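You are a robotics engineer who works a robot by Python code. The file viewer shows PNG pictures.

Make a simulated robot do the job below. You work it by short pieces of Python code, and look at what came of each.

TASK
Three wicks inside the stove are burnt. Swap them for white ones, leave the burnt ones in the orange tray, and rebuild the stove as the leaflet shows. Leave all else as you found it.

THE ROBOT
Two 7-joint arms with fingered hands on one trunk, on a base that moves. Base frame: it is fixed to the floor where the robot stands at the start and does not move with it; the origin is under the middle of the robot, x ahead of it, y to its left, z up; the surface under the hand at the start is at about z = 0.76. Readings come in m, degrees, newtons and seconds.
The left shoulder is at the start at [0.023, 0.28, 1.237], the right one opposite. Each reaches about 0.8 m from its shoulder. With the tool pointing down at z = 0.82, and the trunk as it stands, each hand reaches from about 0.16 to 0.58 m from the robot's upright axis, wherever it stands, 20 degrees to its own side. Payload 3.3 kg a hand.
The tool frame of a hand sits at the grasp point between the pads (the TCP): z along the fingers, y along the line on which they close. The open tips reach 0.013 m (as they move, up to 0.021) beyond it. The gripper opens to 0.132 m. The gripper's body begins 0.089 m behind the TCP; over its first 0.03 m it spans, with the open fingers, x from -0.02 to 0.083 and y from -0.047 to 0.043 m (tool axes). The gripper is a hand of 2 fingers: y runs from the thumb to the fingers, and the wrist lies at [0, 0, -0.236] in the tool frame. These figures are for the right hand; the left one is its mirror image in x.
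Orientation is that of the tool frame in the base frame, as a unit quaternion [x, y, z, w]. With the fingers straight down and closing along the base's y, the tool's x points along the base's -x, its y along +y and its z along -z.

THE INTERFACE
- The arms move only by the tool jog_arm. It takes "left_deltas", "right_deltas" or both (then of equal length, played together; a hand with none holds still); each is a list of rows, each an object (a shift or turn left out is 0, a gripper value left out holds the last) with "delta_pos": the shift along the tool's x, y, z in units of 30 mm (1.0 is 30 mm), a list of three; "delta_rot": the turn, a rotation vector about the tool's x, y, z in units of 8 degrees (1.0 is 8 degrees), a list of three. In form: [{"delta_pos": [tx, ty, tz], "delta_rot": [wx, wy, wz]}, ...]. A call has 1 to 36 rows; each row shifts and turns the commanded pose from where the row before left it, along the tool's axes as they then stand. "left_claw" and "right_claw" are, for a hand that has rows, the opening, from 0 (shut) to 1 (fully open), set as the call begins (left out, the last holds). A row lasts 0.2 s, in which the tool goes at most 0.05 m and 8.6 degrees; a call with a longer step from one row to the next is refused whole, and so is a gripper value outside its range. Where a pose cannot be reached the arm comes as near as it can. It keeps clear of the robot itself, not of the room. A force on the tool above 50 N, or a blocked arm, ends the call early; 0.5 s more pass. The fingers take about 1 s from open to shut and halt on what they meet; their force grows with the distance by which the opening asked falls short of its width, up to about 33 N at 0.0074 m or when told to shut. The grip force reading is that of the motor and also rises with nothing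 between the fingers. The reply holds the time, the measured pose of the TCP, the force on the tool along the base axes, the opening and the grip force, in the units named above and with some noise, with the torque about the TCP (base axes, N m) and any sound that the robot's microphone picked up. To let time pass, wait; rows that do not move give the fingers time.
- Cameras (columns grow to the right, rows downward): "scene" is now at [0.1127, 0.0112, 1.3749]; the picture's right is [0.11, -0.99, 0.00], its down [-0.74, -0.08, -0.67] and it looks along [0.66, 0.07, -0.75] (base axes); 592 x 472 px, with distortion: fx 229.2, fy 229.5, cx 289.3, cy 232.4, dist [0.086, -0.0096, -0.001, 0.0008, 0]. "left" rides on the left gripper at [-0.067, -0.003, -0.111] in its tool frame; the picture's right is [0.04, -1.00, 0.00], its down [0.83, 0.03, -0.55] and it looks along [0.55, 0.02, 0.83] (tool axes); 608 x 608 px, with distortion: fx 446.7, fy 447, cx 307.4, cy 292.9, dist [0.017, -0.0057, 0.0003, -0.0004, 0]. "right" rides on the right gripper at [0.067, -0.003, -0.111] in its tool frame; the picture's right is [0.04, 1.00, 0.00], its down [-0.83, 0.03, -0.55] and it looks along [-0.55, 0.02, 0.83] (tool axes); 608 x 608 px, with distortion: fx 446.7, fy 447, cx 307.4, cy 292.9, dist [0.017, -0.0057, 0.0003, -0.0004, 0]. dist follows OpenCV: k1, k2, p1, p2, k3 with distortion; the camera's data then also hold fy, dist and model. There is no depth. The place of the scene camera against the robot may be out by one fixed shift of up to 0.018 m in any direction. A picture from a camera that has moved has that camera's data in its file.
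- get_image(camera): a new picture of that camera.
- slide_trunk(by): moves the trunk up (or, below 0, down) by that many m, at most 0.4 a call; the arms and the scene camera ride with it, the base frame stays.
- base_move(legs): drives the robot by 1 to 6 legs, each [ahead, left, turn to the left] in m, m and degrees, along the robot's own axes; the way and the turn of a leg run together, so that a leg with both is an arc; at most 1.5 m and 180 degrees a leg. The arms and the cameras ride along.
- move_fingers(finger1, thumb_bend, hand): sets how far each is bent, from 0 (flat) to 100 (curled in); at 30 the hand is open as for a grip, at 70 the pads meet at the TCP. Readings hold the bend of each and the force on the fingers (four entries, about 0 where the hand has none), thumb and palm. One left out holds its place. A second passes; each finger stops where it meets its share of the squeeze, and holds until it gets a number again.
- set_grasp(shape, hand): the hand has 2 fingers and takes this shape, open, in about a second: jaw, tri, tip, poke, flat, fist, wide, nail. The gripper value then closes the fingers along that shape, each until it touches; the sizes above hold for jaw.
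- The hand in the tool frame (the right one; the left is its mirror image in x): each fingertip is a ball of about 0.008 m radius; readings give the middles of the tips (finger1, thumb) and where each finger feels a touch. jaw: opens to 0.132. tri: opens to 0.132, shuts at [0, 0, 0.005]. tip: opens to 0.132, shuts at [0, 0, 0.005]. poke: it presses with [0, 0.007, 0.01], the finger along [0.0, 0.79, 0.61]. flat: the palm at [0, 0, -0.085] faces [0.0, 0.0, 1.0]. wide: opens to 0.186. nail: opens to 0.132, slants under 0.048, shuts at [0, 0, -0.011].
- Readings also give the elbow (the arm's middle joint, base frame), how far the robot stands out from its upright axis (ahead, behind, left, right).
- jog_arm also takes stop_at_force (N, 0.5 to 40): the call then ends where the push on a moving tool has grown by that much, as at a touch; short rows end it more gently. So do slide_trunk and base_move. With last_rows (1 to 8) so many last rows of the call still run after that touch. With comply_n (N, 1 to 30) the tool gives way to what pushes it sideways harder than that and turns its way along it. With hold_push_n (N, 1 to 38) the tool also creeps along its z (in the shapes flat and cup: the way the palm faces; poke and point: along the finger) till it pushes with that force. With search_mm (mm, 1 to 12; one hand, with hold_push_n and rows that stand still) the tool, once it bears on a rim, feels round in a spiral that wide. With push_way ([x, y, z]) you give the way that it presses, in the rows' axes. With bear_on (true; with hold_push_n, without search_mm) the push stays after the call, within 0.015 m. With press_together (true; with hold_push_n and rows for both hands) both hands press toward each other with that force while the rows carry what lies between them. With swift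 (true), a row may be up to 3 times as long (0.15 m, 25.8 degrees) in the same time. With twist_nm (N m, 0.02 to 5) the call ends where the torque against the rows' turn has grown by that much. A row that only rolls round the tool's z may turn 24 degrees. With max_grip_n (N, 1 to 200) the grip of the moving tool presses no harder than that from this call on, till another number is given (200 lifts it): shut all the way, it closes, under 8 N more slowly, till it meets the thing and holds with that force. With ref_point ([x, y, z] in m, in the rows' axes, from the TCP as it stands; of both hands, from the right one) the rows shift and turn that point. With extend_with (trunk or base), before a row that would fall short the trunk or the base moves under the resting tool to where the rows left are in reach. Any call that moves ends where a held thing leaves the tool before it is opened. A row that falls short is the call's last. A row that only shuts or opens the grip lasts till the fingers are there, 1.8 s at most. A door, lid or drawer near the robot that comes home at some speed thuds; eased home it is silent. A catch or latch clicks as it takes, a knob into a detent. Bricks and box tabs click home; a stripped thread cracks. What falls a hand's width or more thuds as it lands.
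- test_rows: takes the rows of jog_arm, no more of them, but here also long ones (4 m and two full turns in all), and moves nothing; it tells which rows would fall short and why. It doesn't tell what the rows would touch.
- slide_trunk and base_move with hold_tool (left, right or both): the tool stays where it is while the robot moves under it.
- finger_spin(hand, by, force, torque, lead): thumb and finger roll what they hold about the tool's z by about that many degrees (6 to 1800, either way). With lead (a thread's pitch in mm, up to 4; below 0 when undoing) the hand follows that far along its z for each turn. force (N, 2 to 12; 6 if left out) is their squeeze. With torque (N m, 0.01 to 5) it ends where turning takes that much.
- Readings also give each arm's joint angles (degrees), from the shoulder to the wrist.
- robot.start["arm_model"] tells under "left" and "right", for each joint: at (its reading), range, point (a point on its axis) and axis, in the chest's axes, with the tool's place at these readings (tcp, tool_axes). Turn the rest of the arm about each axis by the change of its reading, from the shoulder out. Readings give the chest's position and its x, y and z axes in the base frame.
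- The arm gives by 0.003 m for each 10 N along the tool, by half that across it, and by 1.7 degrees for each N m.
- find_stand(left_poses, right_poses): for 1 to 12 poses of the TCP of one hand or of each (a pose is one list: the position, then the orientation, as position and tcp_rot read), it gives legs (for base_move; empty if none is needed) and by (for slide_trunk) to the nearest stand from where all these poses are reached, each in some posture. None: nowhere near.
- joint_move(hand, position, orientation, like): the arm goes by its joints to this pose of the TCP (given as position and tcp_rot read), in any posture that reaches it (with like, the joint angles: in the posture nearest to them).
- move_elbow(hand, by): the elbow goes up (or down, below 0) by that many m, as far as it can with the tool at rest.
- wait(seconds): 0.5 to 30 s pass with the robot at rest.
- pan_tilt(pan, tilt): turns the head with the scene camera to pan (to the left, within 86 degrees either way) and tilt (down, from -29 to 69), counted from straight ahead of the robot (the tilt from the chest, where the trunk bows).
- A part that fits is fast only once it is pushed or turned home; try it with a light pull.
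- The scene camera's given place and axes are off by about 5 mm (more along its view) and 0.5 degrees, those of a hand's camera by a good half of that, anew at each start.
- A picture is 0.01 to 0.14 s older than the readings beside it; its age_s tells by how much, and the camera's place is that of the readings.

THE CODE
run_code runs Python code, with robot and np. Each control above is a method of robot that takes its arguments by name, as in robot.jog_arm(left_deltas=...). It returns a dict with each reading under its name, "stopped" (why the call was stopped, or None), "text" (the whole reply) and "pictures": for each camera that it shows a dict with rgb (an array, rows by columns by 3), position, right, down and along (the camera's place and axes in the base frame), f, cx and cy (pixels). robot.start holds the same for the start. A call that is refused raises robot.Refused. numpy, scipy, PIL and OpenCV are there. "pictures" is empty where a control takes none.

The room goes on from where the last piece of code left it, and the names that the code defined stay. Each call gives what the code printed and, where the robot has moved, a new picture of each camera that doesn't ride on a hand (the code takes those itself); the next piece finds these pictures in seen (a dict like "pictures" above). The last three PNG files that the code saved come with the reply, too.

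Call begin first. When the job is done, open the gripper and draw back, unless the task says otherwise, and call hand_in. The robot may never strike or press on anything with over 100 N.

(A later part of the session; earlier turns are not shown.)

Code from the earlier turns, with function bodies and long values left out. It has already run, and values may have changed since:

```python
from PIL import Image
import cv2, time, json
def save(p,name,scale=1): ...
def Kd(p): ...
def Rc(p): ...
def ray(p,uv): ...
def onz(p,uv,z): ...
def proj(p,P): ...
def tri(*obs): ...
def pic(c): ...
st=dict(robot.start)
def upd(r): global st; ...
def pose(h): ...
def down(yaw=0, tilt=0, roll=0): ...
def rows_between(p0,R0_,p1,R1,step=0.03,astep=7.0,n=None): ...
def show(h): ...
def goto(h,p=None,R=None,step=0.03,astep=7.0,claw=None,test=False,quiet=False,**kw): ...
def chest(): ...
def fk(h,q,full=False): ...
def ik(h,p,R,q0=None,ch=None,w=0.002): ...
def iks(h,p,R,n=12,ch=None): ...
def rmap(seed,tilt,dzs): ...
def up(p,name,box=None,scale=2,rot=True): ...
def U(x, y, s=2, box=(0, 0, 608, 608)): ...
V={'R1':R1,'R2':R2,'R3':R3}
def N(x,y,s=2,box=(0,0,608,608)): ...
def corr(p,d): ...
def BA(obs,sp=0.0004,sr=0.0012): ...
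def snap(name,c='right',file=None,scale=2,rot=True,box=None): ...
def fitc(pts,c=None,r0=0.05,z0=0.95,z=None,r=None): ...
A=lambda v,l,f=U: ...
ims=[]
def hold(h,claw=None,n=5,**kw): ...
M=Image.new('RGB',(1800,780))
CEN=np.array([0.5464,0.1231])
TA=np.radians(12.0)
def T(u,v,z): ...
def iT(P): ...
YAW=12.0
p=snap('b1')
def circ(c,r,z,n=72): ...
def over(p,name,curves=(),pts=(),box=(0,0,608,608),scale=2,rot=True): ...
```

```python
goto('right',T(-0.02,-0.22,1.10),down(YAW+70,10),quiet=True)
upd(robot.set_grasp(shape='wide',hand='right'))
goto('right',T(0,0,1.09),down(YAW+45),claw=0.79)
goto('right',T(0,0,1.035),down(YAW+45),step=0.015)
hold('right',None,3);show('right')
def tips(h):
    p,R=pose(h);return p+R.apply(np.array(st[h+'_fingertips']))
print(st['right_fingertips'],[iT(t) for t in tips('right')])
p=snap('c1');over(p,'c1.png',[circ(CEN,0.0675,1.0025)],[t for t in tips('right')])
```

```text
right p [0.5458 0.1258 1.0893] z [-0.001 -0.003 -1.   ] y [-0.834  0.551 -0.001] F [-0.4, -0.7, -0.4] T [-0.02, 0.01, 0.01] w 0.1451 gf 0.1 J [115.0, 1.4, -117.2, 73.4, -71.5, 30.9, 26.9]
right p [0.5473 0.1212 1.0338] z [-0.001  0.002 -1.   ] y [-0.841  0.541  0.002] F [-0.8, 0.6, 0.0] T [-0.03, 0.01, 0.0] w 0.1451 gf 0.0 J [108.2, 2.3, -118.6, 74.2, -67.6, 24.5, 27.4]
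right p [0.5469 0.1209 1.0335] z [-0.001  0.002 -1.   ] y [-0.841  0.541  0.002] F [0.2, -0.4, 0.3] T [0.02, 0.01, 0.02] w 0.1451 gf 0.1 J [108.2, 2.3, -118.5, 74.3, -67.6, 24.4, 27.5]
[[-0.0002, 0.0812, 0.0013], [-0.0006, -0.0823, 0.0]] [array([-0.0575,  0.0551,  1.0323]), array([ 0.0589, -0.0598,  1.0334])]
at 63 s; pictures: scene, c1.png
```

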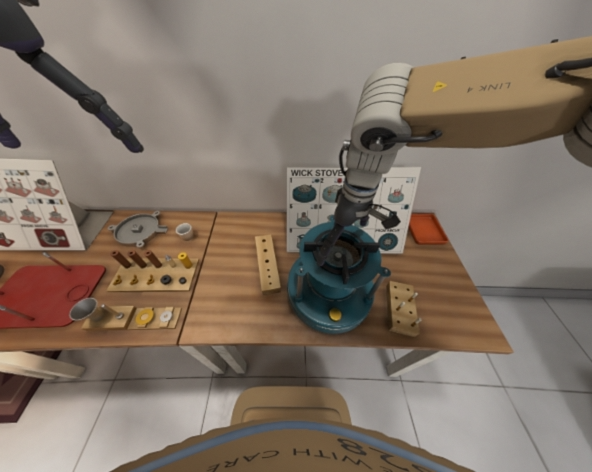

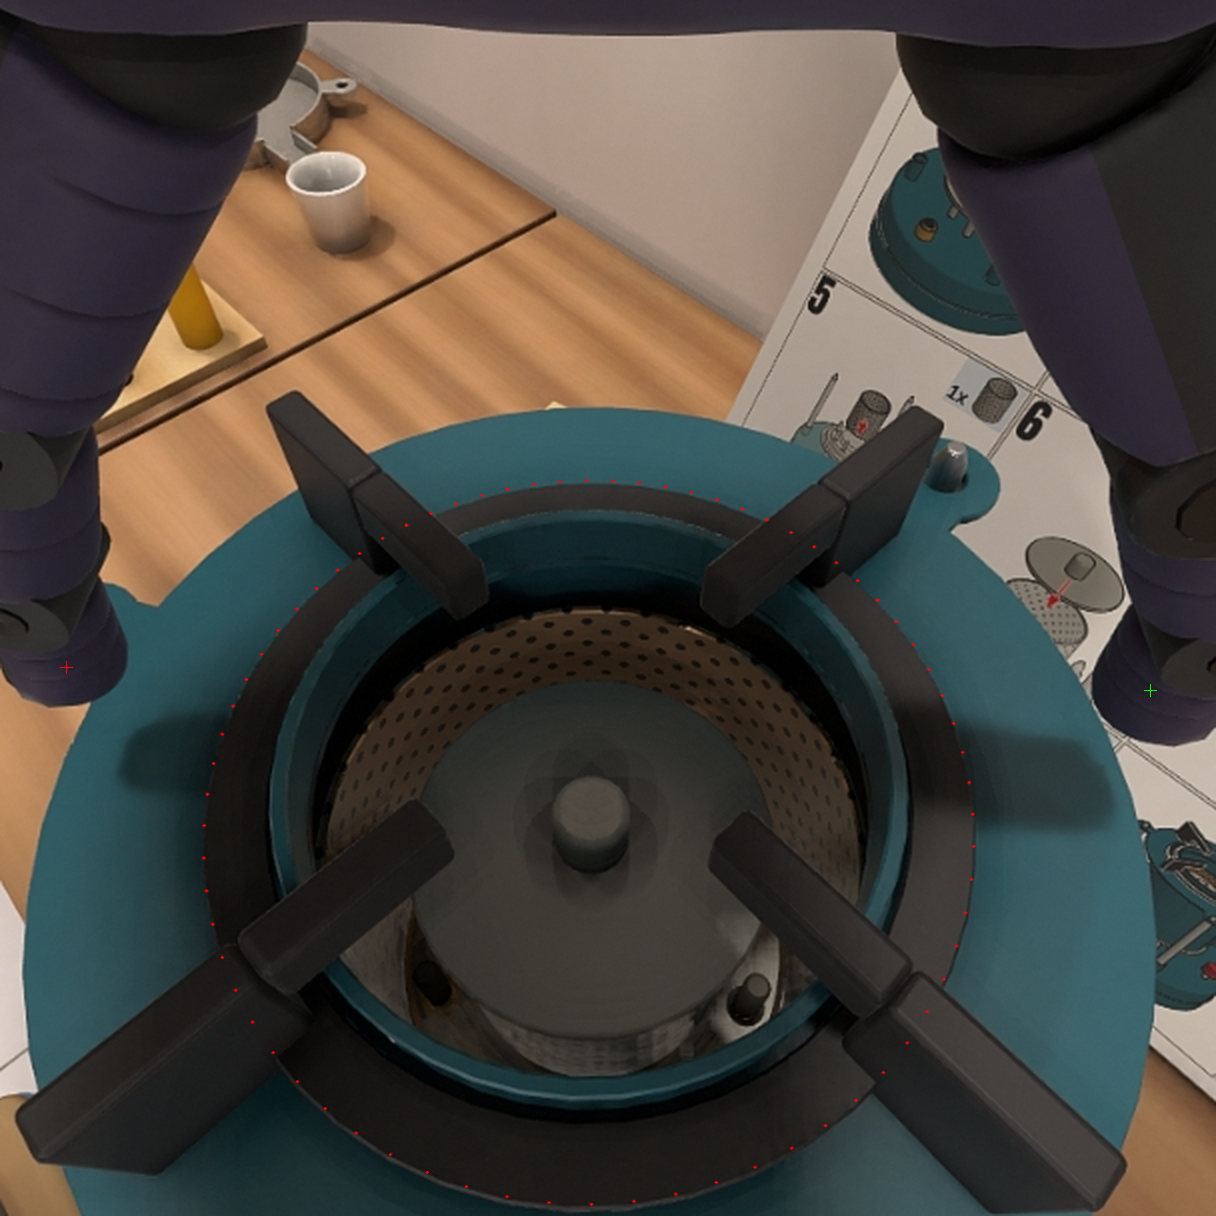

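```python
def settle(t=0.5): return upd(robot.wait(seconds=t))
def fine(h,p,R,tol=0.0006,n=3,quiet=False):
    p=np.array(p,float)
    for i in range(n):
        settle();p0,R0_=pose(h)
        e=np.linalg.norm(p-p0);ea=np.degrees((R0_.inv()*R).magnitude())
        if e<tol and ea<0.3: break
        r=goto(h,p,R,step=0.02,quiet=True)
        if r['stopped']: break
    else: settle()
    if not quiet: print('fine err mm',((pose(h)[0]-p)*1000).round(1),'deg',round(np.degrees((pose(h)[1].inv()*R).magnitude()),2),'J',st[h+'_joint angles'])
def rel(h,d,step=0.01,quiet=False,claw=None,**kw):
    p0,R=pose(h);rows=rows_between(p0,R,p0+np.array(d,float),R,step)
    a={h+'_deltas':rows};a.update(kw)
    if claw is not None:a[h+'_claw']=claw
    r=upd(robot.jog_arm(**a))
    if not quiet: show(h)
    return r
fine('right',T(0,0,1.02),down(YAW+45))
r=rel('right',[0,0,-0.02],step=0.002,stop_at_force=2.5)
settle();show('right');print([iT(t) for t in tips('right')],st['right_finger forces'])
p=snap('c2');over(p,'c1.png',[circ(CEN,0.0675,1.0025)],[t for t in tips('right')])
```

```text
fine err mm [-0.6 -0.6  0.5] deg 0.43 J [106.4, 2.5, -118.6, 75.2, -66.7, 22.0, 28.4]
STOPPED: stopped in row 10 (right hand): the force on the tool changed by as much as was asked; the commanded pose now lies on the row's line, as far along as the tool got
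right p [0.5464 0.1223 1.0017] z [ 0.004  0.002 -1.   ] y [-0.841  0.541 -0.002] F [0.4, -0.7, 1.1] T [0.04, 0.07, -0.03] w 0.1461 gf 0.1 J [104.1, 2.0, -119.3, 73.9, -65.5, 20.6, 28.0]
right p [0.5462 0.1222 1.0017] z [ 0.006  0.001 -1.   ] y [-0.841  0.541 -0.005] F [0.1, 1.0, 1.6] T [0.04, 0.01, 0.03] w 0.1503 gf 8.4 J [104.1, 2.1, -119.3, 74.0, -65.5, 20.5, 28.1]
[array([-0.0573,  0.0559,  1.0002]), array([ 0.0585, -0.0584,  1.0021])] [0.7, 0.0, 0.0, 0.0, 0.2, 0.0]
at 69 s; pictures: scene, c1.png
```

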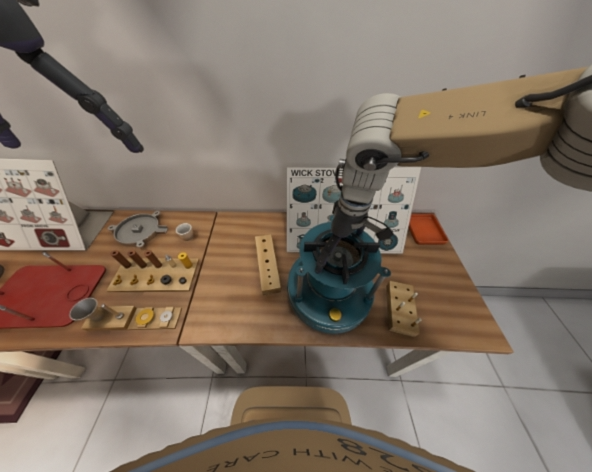

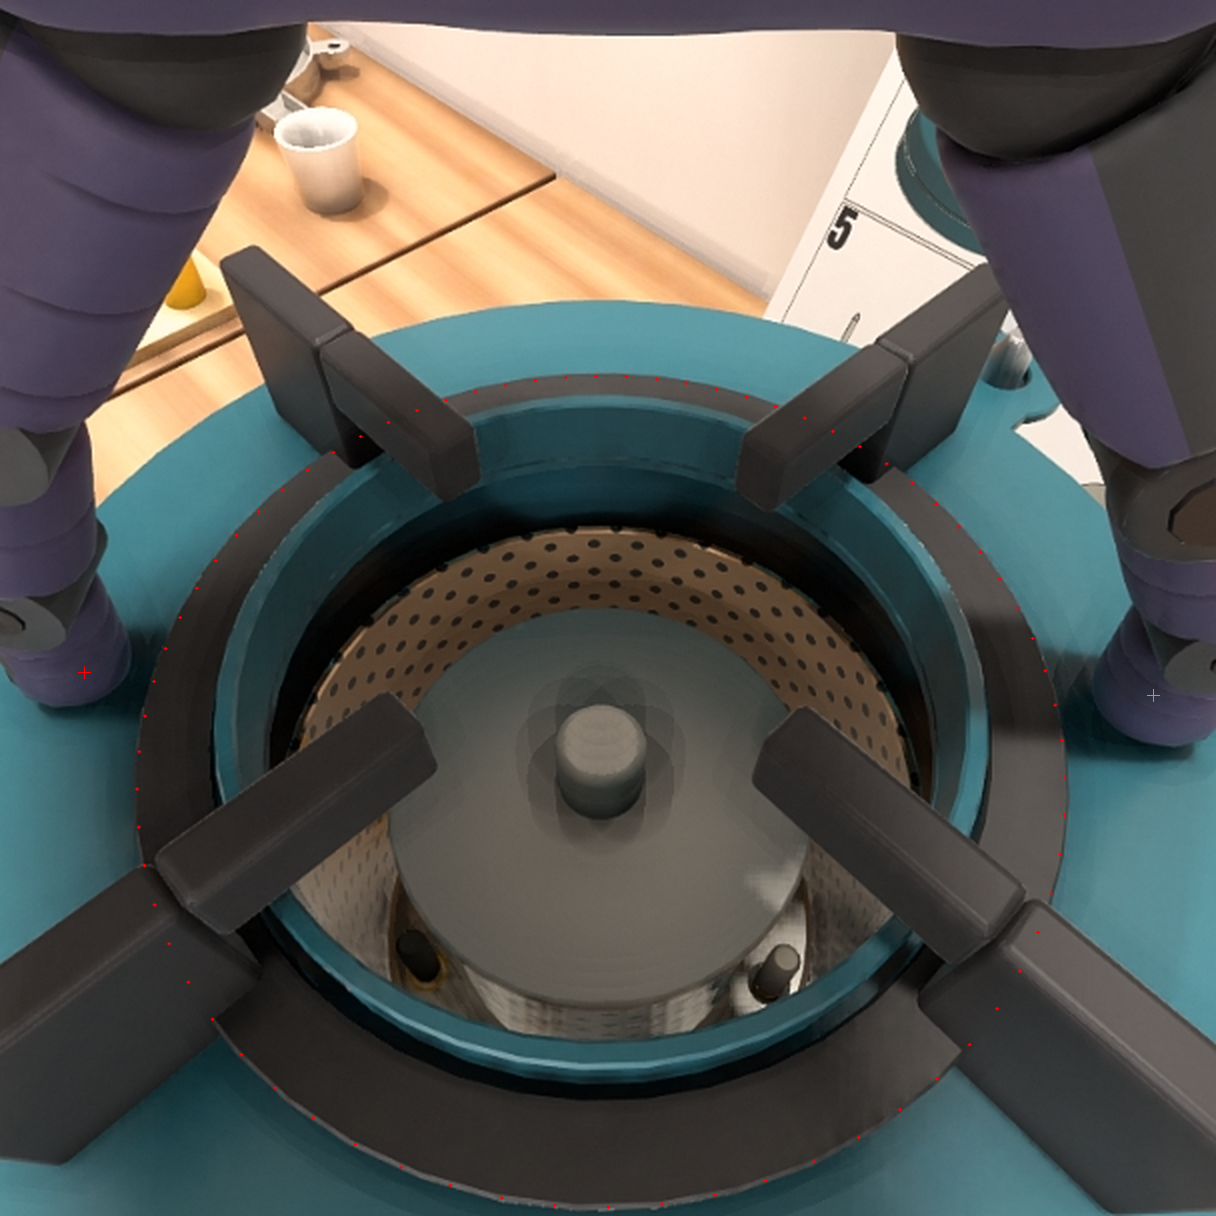

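```python
rel('right',[0,0,0.003],step=0.003,quiet=True)
hold('right',0.6,8,max_grip_n=20);settle();show('right');print([iT(t) for t in tips('right')],st['right_finger forces'],st['right_fingertips'])
rel('right',[0,0,0.006],step=0.002);settle(1);show('right')
p=snap('c3');over(p,'c1.png',[circ(CEN,0.0675,1.0025)],[t for t in tips('right')])
```

```text
right p [0.5459 0.1222 1.0072] z [ 0.005  0.003 -1.   ] y [-0.841  0.541 -0.003] F [0.7, 2.3, 3.8] T [-0.02, 0.0, 0.02] w 0.1302 gf 19.9 J [104.6, 2.1, -119.1, 74.1, -65.8, 20.8, 28.1]
[array([-0.0518,  0.0502,  1.0023]), array([ 0.0505, -0.0518,  1.0025])] [19.2, 0.0, 0.0, 0.1, 18.5, 0.0] [[-0.0001, 0.0722, 0.0047], [0.0002, -0.0723, 0.0049]]
right p [0.5456 0.1235 1.0156] z [ 0.006  0.006 -1.   ] y [-0.841  0.541 -0.002] F [-0.9, 2.3, 13.8] T [0.07, 0.1, 0.05] w 0.1241 gf 19.6 J [105.6, 2.2, -118.6, 74.1, -66.4, 21.7, 27.9]
right p [0.5458 0.1244 1.0168] z [ 0.002  0.008 -1.   ] y [-0.841  0.541  0.002] F [0.1, 1.9, 10.1] T [0.13, 0.14, 0.01] w 0.1176 gf 20.1 J [105.5, 2.3, -118.6, 74.1, -66.4, 21.8, 27.8]
at 75 s; pictures: scene, c1.png
```

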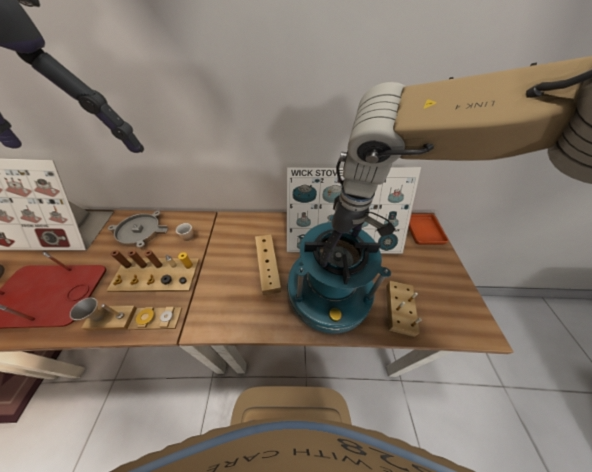

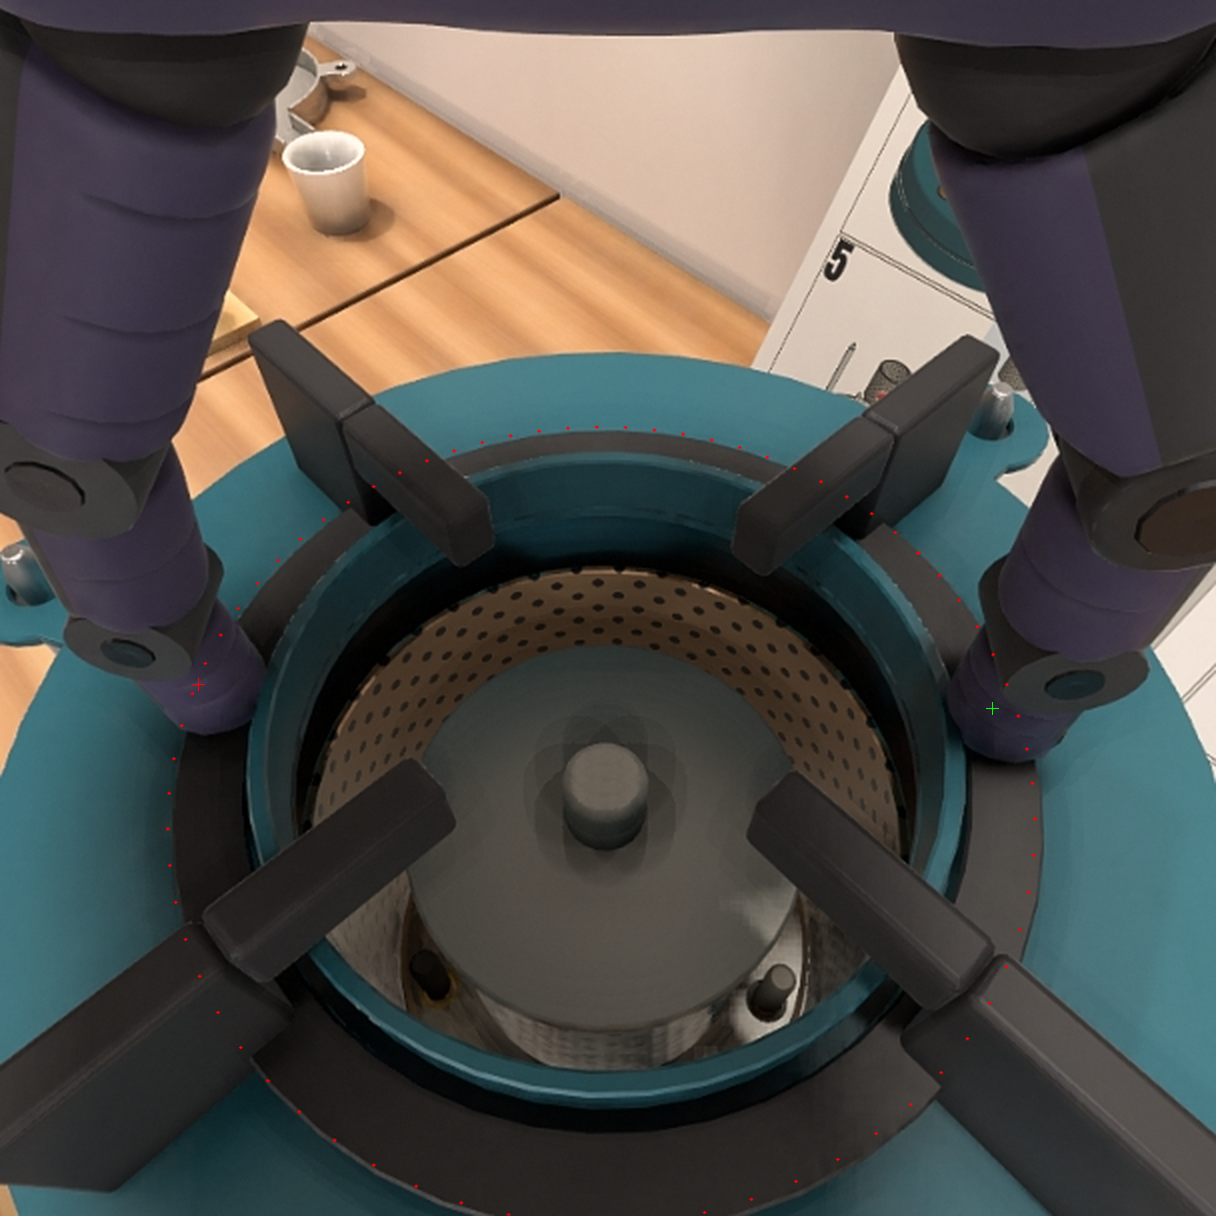

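```python
print([iT(t) for t in tips('right')],st['right_finger forces'],st['right_fingertips'])
hold('right',0.79,6);show('right')
rel('right',[0,0,0.06],step=0.015)
upd(robot.set_grasp(shape='jaw',hand='right'))
goto('right',T(0,-0.06,1.075),down(YAW),claw=0.58)
settle();p=snap('c4');up(p,'c1.png')
```

```text
[array([-0.0444,  0.0455,  1.0086]), array([ 0.0433, -0.0421,  1.0095])] [19.4, 0.0, 0.1, 0.0, 15.7, 0.0] [[-0.0002, 0.0624, 0.0084], [0.0002, -0.0616, 0.0072]]
right p [0.5458 0.1241 1.017 ] z [ 0.002  0.005 -1.   ] y [-0.84   0.543  0.002] F [-0.8, 0.0, 0.6] T [0.0, 0.01, -0.03] w 0.148 gf 0.2 J [105.6, 2.3, -118.5, 74.3, -66.5, 21.8, 27.9]
right p [0.5468 0.123  1.0705] z [ 0.002 -0.004 -1.   ] y [-0.841  0.541 -0.004] F [0.2, -0.3, 0.0] T [0.01, -0.01, 0.0] w 0.148 gf 0.0 J [112.2, 2.1, -116.2, 74.0, -71.7, 27.5, 26.4]
right p [0.5571 0.0641 1.0747] z [ 0.004  0.    -1.   ] y [-0.207  0.978 -0.   ] F [-0.1, -0.3, 0.3] T [0.01, 0.01, 0.02] w 0.0776 gf 0.0 J [113.2, 13.2, -115.7, 82.5, -72.8, 24.3, 68.4]
at 82 s; pictures: scene, c1.png
```

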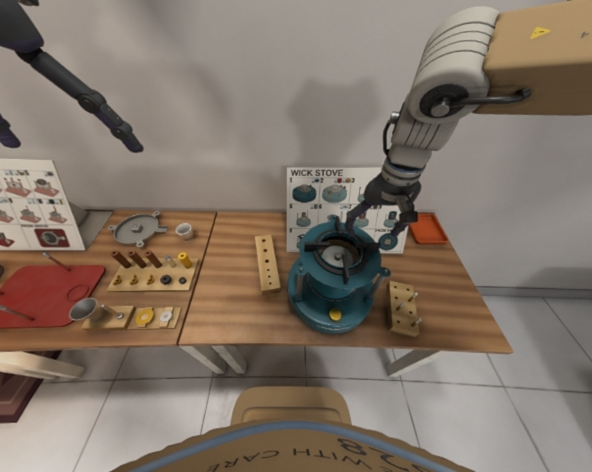

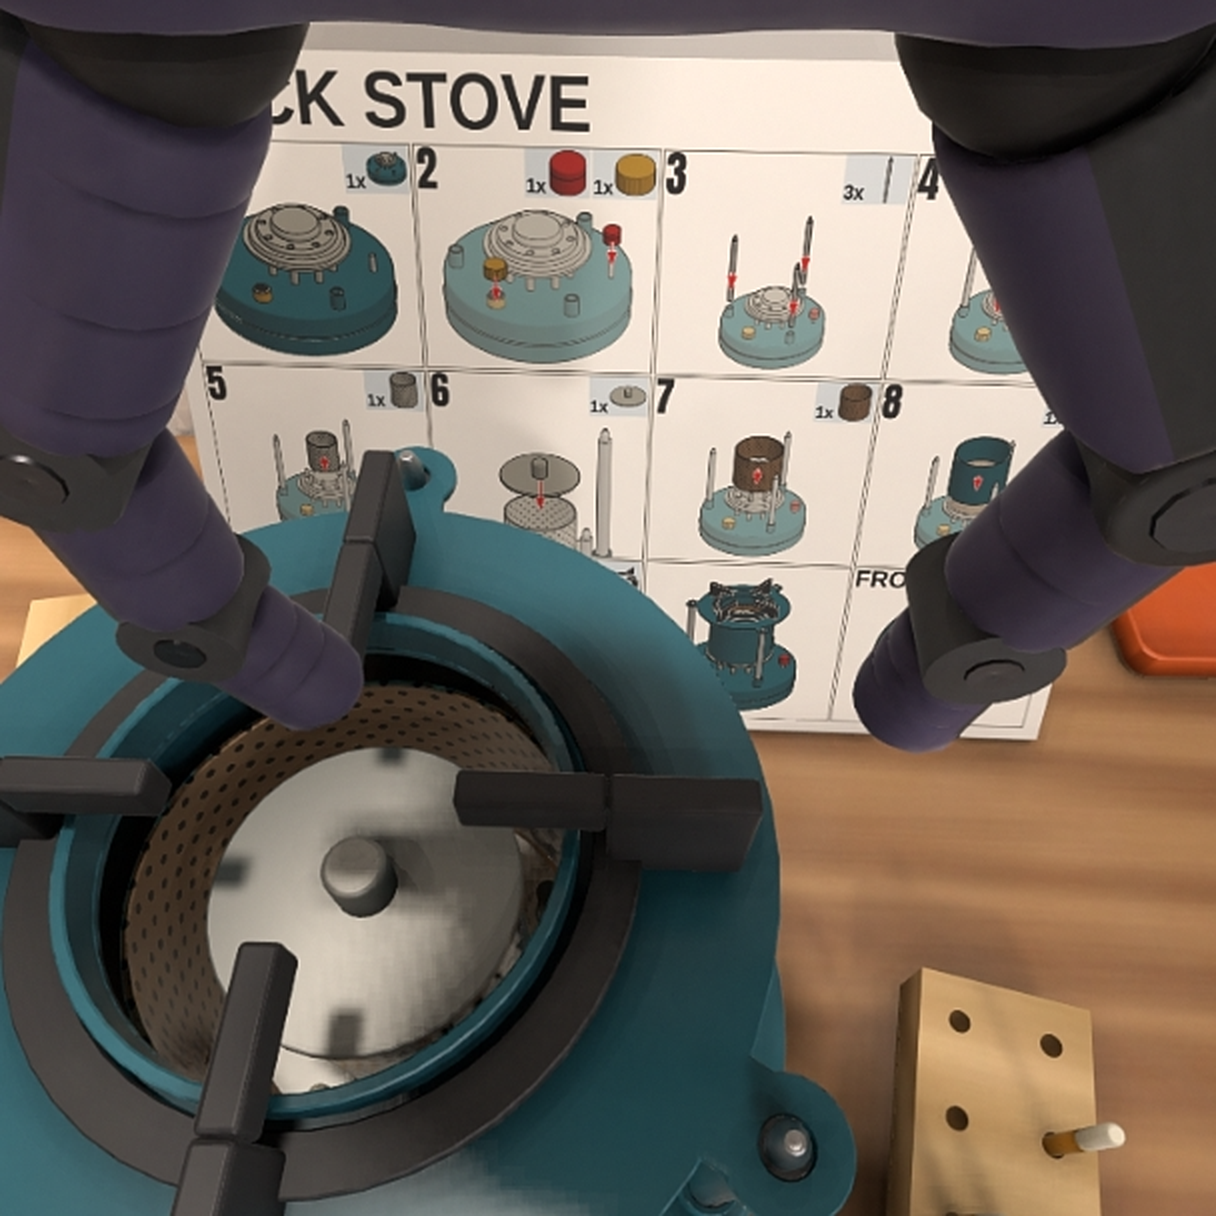

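```python
p=V['c4']
a=[iT(onz(p,U(*uv),1.028)) for uv in [(458,769),(454,797),(757,779),(762,808)]];print(np.array(a))
p=V['b1']
for uv in [(757,412),(757,444),(505,408),(588,409),(588,440)]:
    o,v=ray(p,U(*uv));t=(0-iT(o)[1])/(iT(o+v)[1]-iT(o)[1]);print(iT(o+t*v))
fine('right',T(0,-0.060,1.045),down(YAW))
print([iT(t) for t in tips('right')])
p=snap('c5');over(p,'c1.png',[],[T(0,-0.03,1.028),T(0,-0.09,1.028)]+[t for t in tips('right')])
```

```text
[[ 0.0045 -0.0314  1.028 ]
 [-0.0014 -0.0314  1.028 ]
 [ 0.0045 -0.0904  1.028 ]
 [-0.0016 -0.0909  1.028 ]]
[ 0.0286 -0.      1.0299]
[ 0.0294 -0.      1.0187]
[-0.0617 -0.      1.0291]
[-0.0318 -0.      1.0295]
[-0.0316 -0.      1.0186]
fine err mm [-1.3  0.7  0.8] deg 0.4 J [109.3, 12.8, -116.5, 81.4, -70.7, 21.7, 68.1]
[array([-0.0014, -0.0131,  1.041 ]), array([-0.0011, -0.1059,  1.0403])]
at 86 s; pictures: scene, c1.png
```

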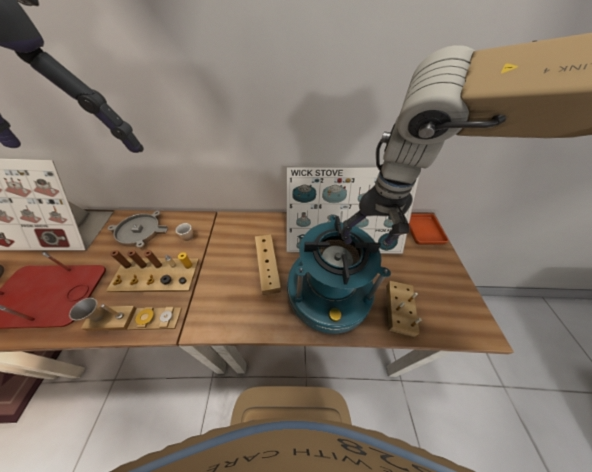

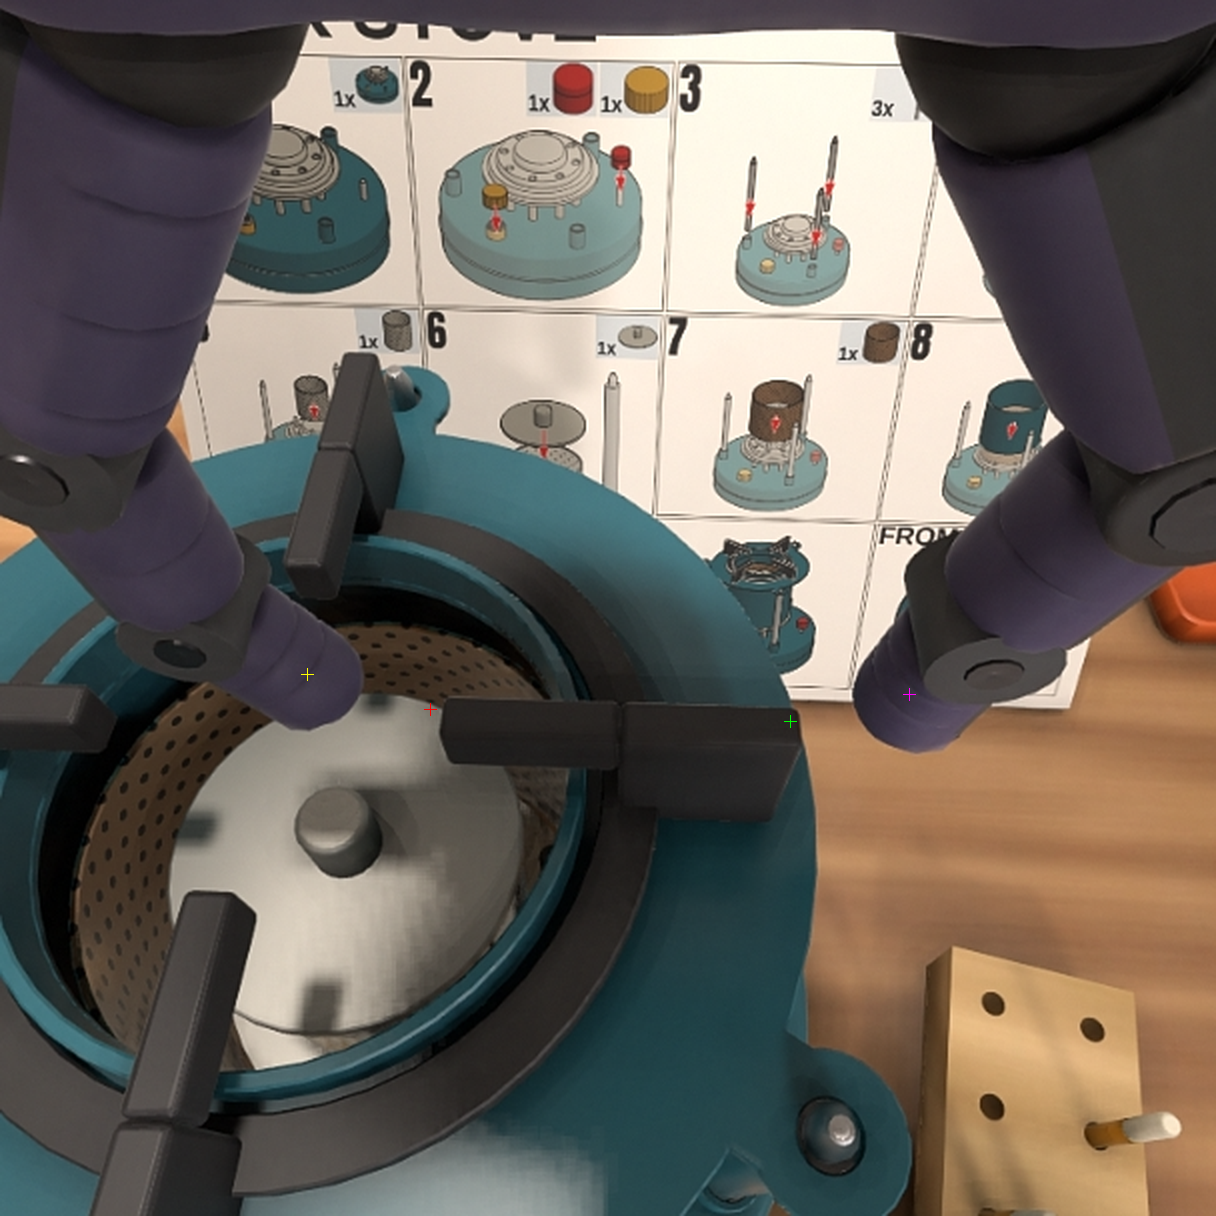

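```python
P=[];Q=[];CP=[]
for i in range(6):
    settle();p0,R_=pose('right');P.append(p0);Q.append((down(YAW).inv()*R_).as_rotvec(degrees=True))
    p=snap('t');CP.append(np.r_[p['position'],proj(p,T(0,-0.03,1.028))[0]])
print(np.array(P));print(np.array(Q).round(2));print(np.array(CP))
print([iT(onz(V['c5'],U(*uv),1.028)) for uv in [(443,698),(440,726),(797,709),(802,739)]])
```

```text
[[0.5576 0.0651 1.0458]
 [0.5576 0.0651 1.0458]
 [0.5576 0.0651 1.0458]
 [0.5576 0.0651 1.0458]
 [0.5576 0.0651 1.0458]
 [0.5576 0.0651 1.0458]]
[[-0.15  0.33 -0.17]
 [-0.15  0.33 -0.17]
 [-0.15  0.33 -0.17]
 [-0.15  0.33 -0.17]
 [-0.15  0.33 -0.17]
 [-0.15  0.33 -0.17]]
[[  0.4912   0.0479   1.1606 392.159  252.5975]
 [  0.4912   0.0479   1.1606 392.1563 252.5984]
 [  0.4912   0.0479   1.1606 392.1532 252.6152]
 [  0.4912   0.0479   1.1606 392.159  252.5975]
 [  0.4912   0.0479   1.1606 392.1459 252.6021]
 [  0.4912   0.0479   1.1606 392.159  252.5975]]
[array([ 0.0022, -0.0319,  1.028 ]), array([-0.003 , -0.0321,  1.028 ]), array([ 0.0023, -0.0914,  1.028 ]), array([-0.0032, -0.0917,  1.028 ])]
at 89 s; pictures: scene
```

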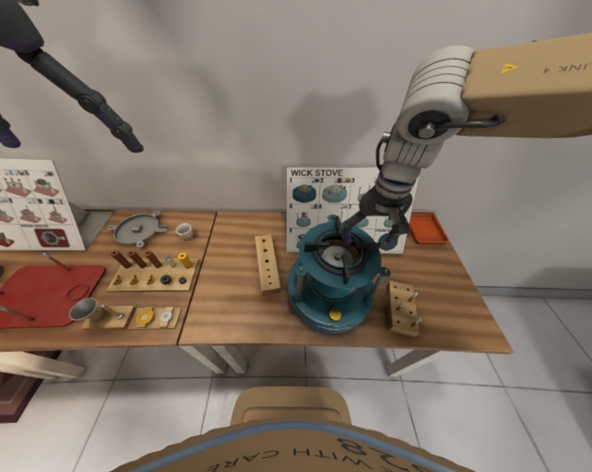

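```python
def relT(h,du,dv,dz,**kw): return rel(h,T(du,dv,dz)-T(0,0,0),**kw)
relT('right',0.0006,-0.002,-0.0185,step=0.005,stop_at_force=4);settle()
print([iT(t) for t in tips('right')])
p=snap('c6');up(p,'c0.png')
hold('right',0.3,8,max_grip_n=22);settle();show('right');print([iT(t) for t in tips('right')],st['right_finger forces'],st['right_fingertips'])
rel('right',[0,0,0.006],step=0.002);settle(1);show('right');print([iT(t) for t in tips('right')])
p=snap('c7');up(p,'c1.png')
```

```text
right p [0.5606 0.0637 1.0265] z [-0.006  0.001 -1.   ] y [-0.211  0.978  0.003] F [0.5, -1.3, -0.3] T [0.02, 0.01, -0.06] w 0.0778 gf 0.1 J [106.9, 12.8, -117.2, 80.6, -69.3, 19.9, 67.6]
[array([ 0.0012, -0.0152,  1.0218]), array([ 0.0014, -0.108 ,  1.0211])]
right p [0.5603 0.0634 1.0262] z [-0.006  0.003 -1.   ] y [-0.211  0.978  0.005] F [0.8, -0.8, 0.8] T [0.0, 0.02, -0.01] w 0.0537 gf 22.0 J [106.9, 12.9, -117.1, 80.8, -69.3, 19.7, 67.8]
[array([ 0.0016, -0.0273,  1.0209]), array([ 0.0011, -0.0966,  1.0219])] [20.8, 0.1, 0.0, 0.0, 21.4, 0.0] [[-0.0005, 0.034, 0.0055], [0.0002, -0.0353, 0.0041]]
right p [0.5594 0.0649 1.0302] z [-0.003 -0.006 -1.   ] y [-0.211  0.977 -0.006] F [0.3, 0.4, -4.3] T [-0.2, -0.03, -0.01] w 0.0537 gf 22.5 J [107.6, 12.7, -117.0, 80.7, -70.0, 20.3, 67.7]
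right p [0.5594 0.0654 1.0303] z [-0.003 -0.006 -1.   ] y [-0.211  0.977 -0.006] F [-0.1, -0.1, -3.7] T [-0.18, -0.05, -0.01] w 0.0537 gf 21.8 J [107.6, 12.6, -116.9, 80.7, -70.0, 20.3, 67.7]
[array([ 0.0011, -0.0252,  1.0246]), array([ 0.0006, -0.0945,  1.0264])]
at 96 s; pictures: scene, c0.png, c1.png
```

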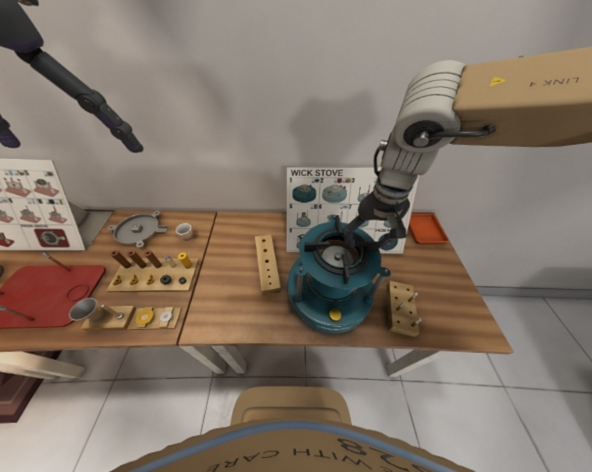

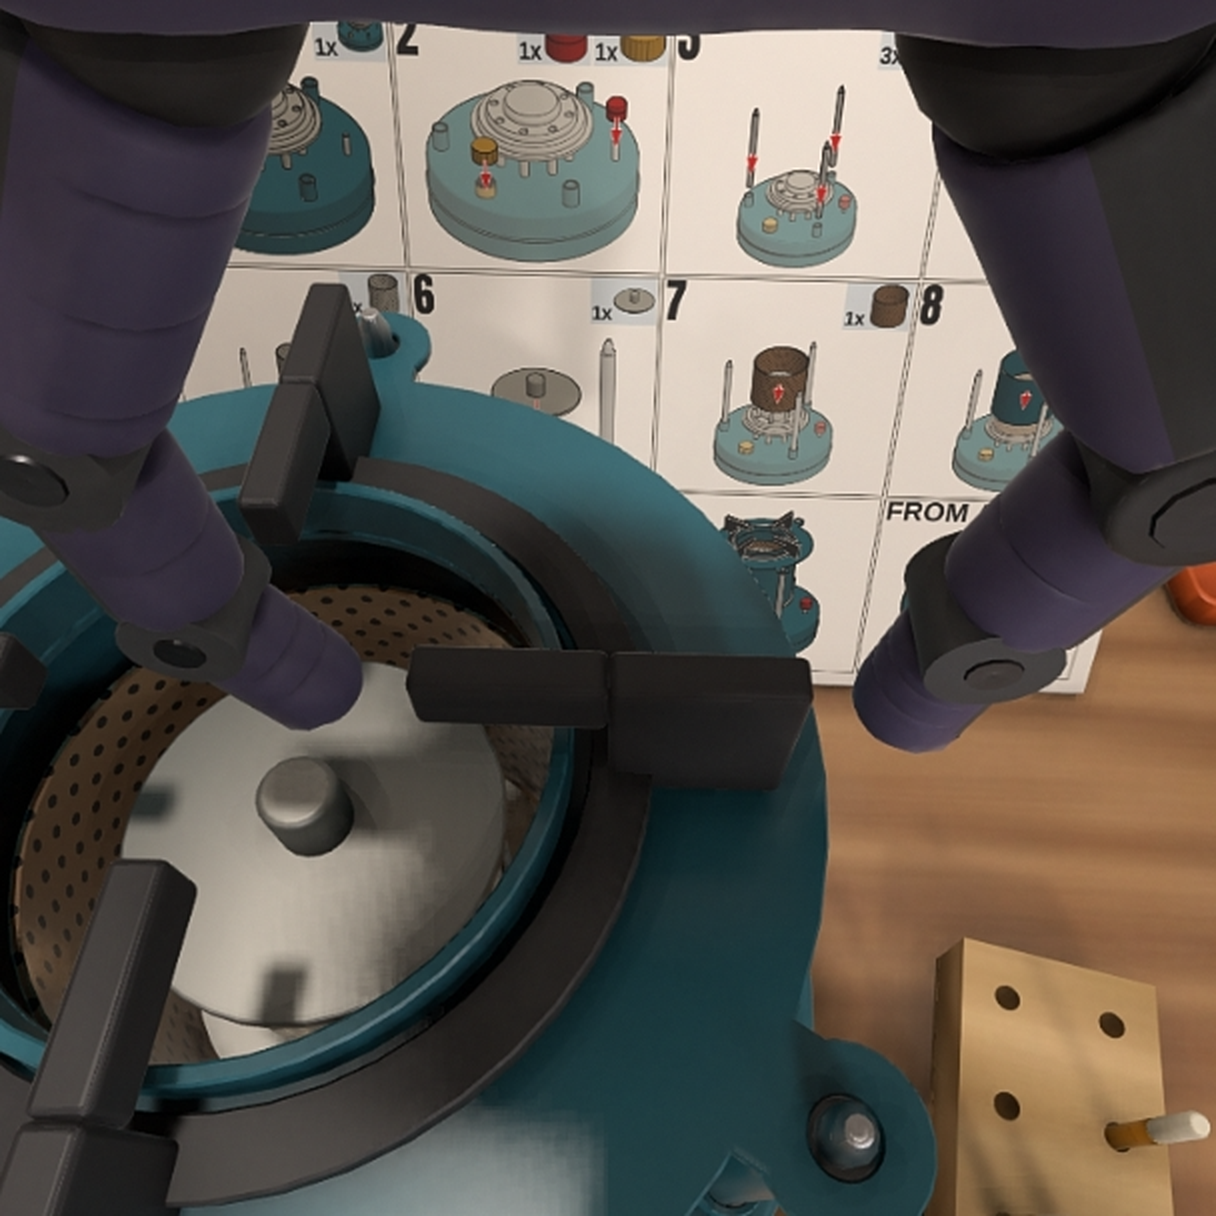

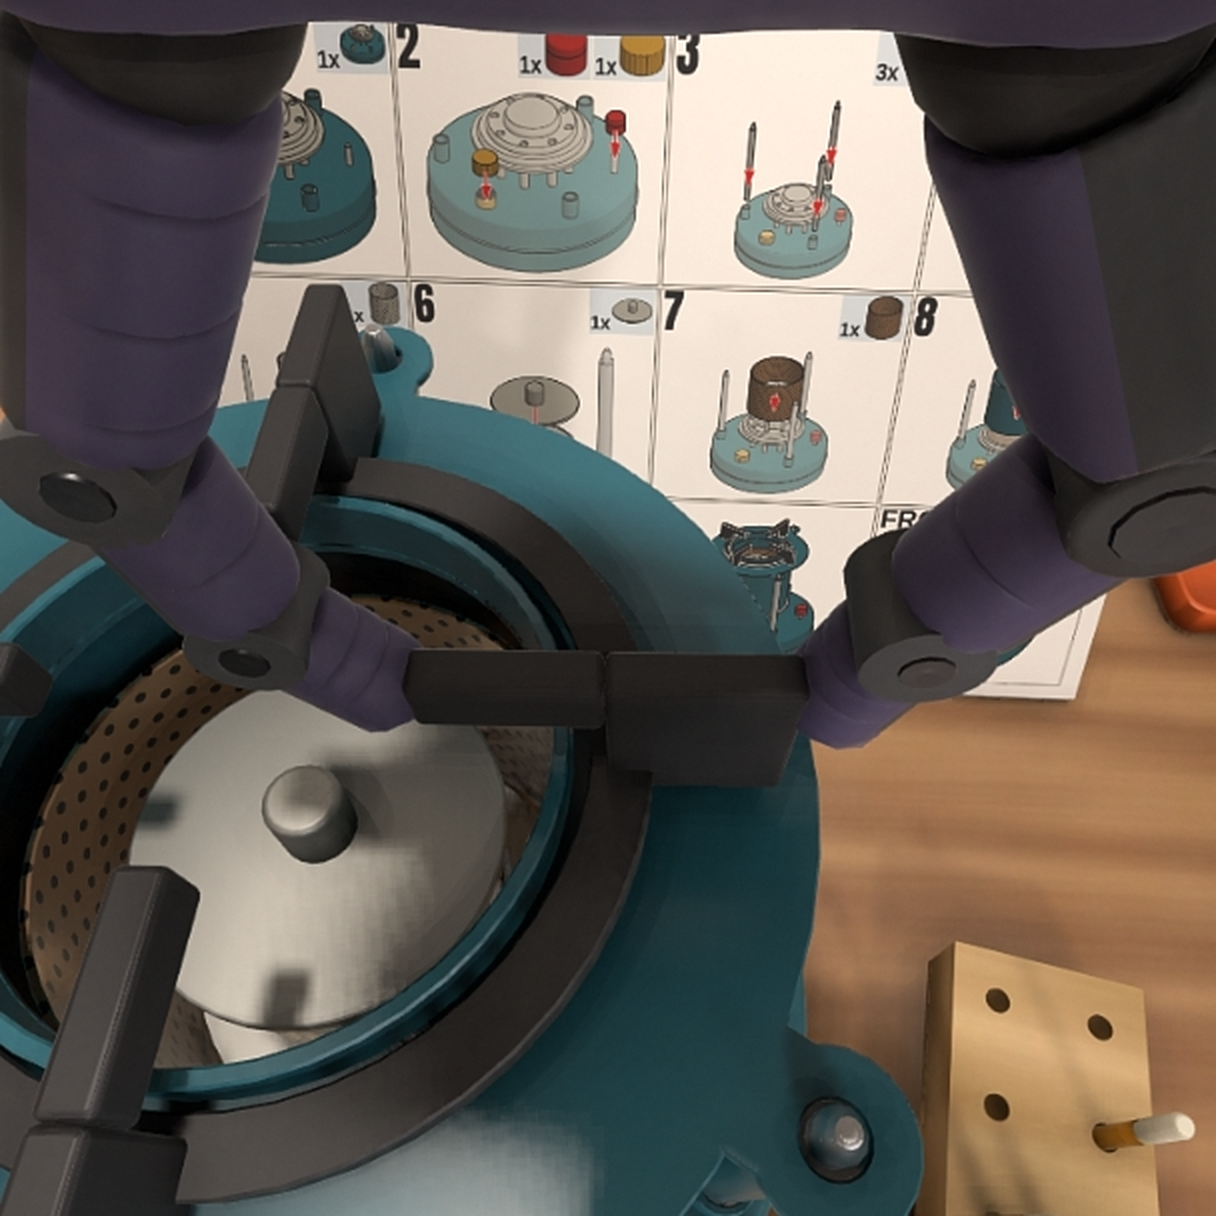

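```python
rel('right',[0,0,0.012],step=0.003);settle(1.5);show('right');print(st['right_fingertips'])
p=snap('c8');up(p,'c0.png')
settle(3);show('right');print(st['right_fingertips'])
p=snap('c9');up(p,'c1.png')
```

```text
right p [0.5599 0.065  1.0437] z [-0.003 -0.008 -1.   ] y [-0.211  0.977 -0.008] F [-1.1, -0.1, -5.0] T [-0.23, -0.04, -0.02] w 0.0537 gf 22.2 J [109.1, 12.7, -116.3, 81.0, -71.3, 21.4, 67.6]
right p [0.5599 0.0649 1.0436] z [-0.003 -0.008 -1.   ] y [-0.211  0.977 -0.008] F [0.4, 0.7, -3.9] T [-0.2, -0.08, 0.0] w 0.0537 gf 21.5 J [109.1, 12.7, -116.3, 80.9, -71.3, 21.4, 67.6]
[[-0.0005, 0.0356, 0.0051], [-0.0006, -0.0349, 0.0033]]
right p [0.5599 0.0648 1.0436] z [-0.003 -0.008 -1.   ] y [-0.211  0.977 -0.008] F [0.1, 0.5, -5.2] T [-0.22, -0.02, 0.01] w 0.0537 gf 22.0 J [109.1, 12.7, -116.3, 80.9, -71.3, 21.4, 67.6]
[[-0.0005, 0.0356, 0.0051], [-0.0006, -0.0349, 0.0033]]
at 101 s; pictures: scene, c0.png, c1.png
```

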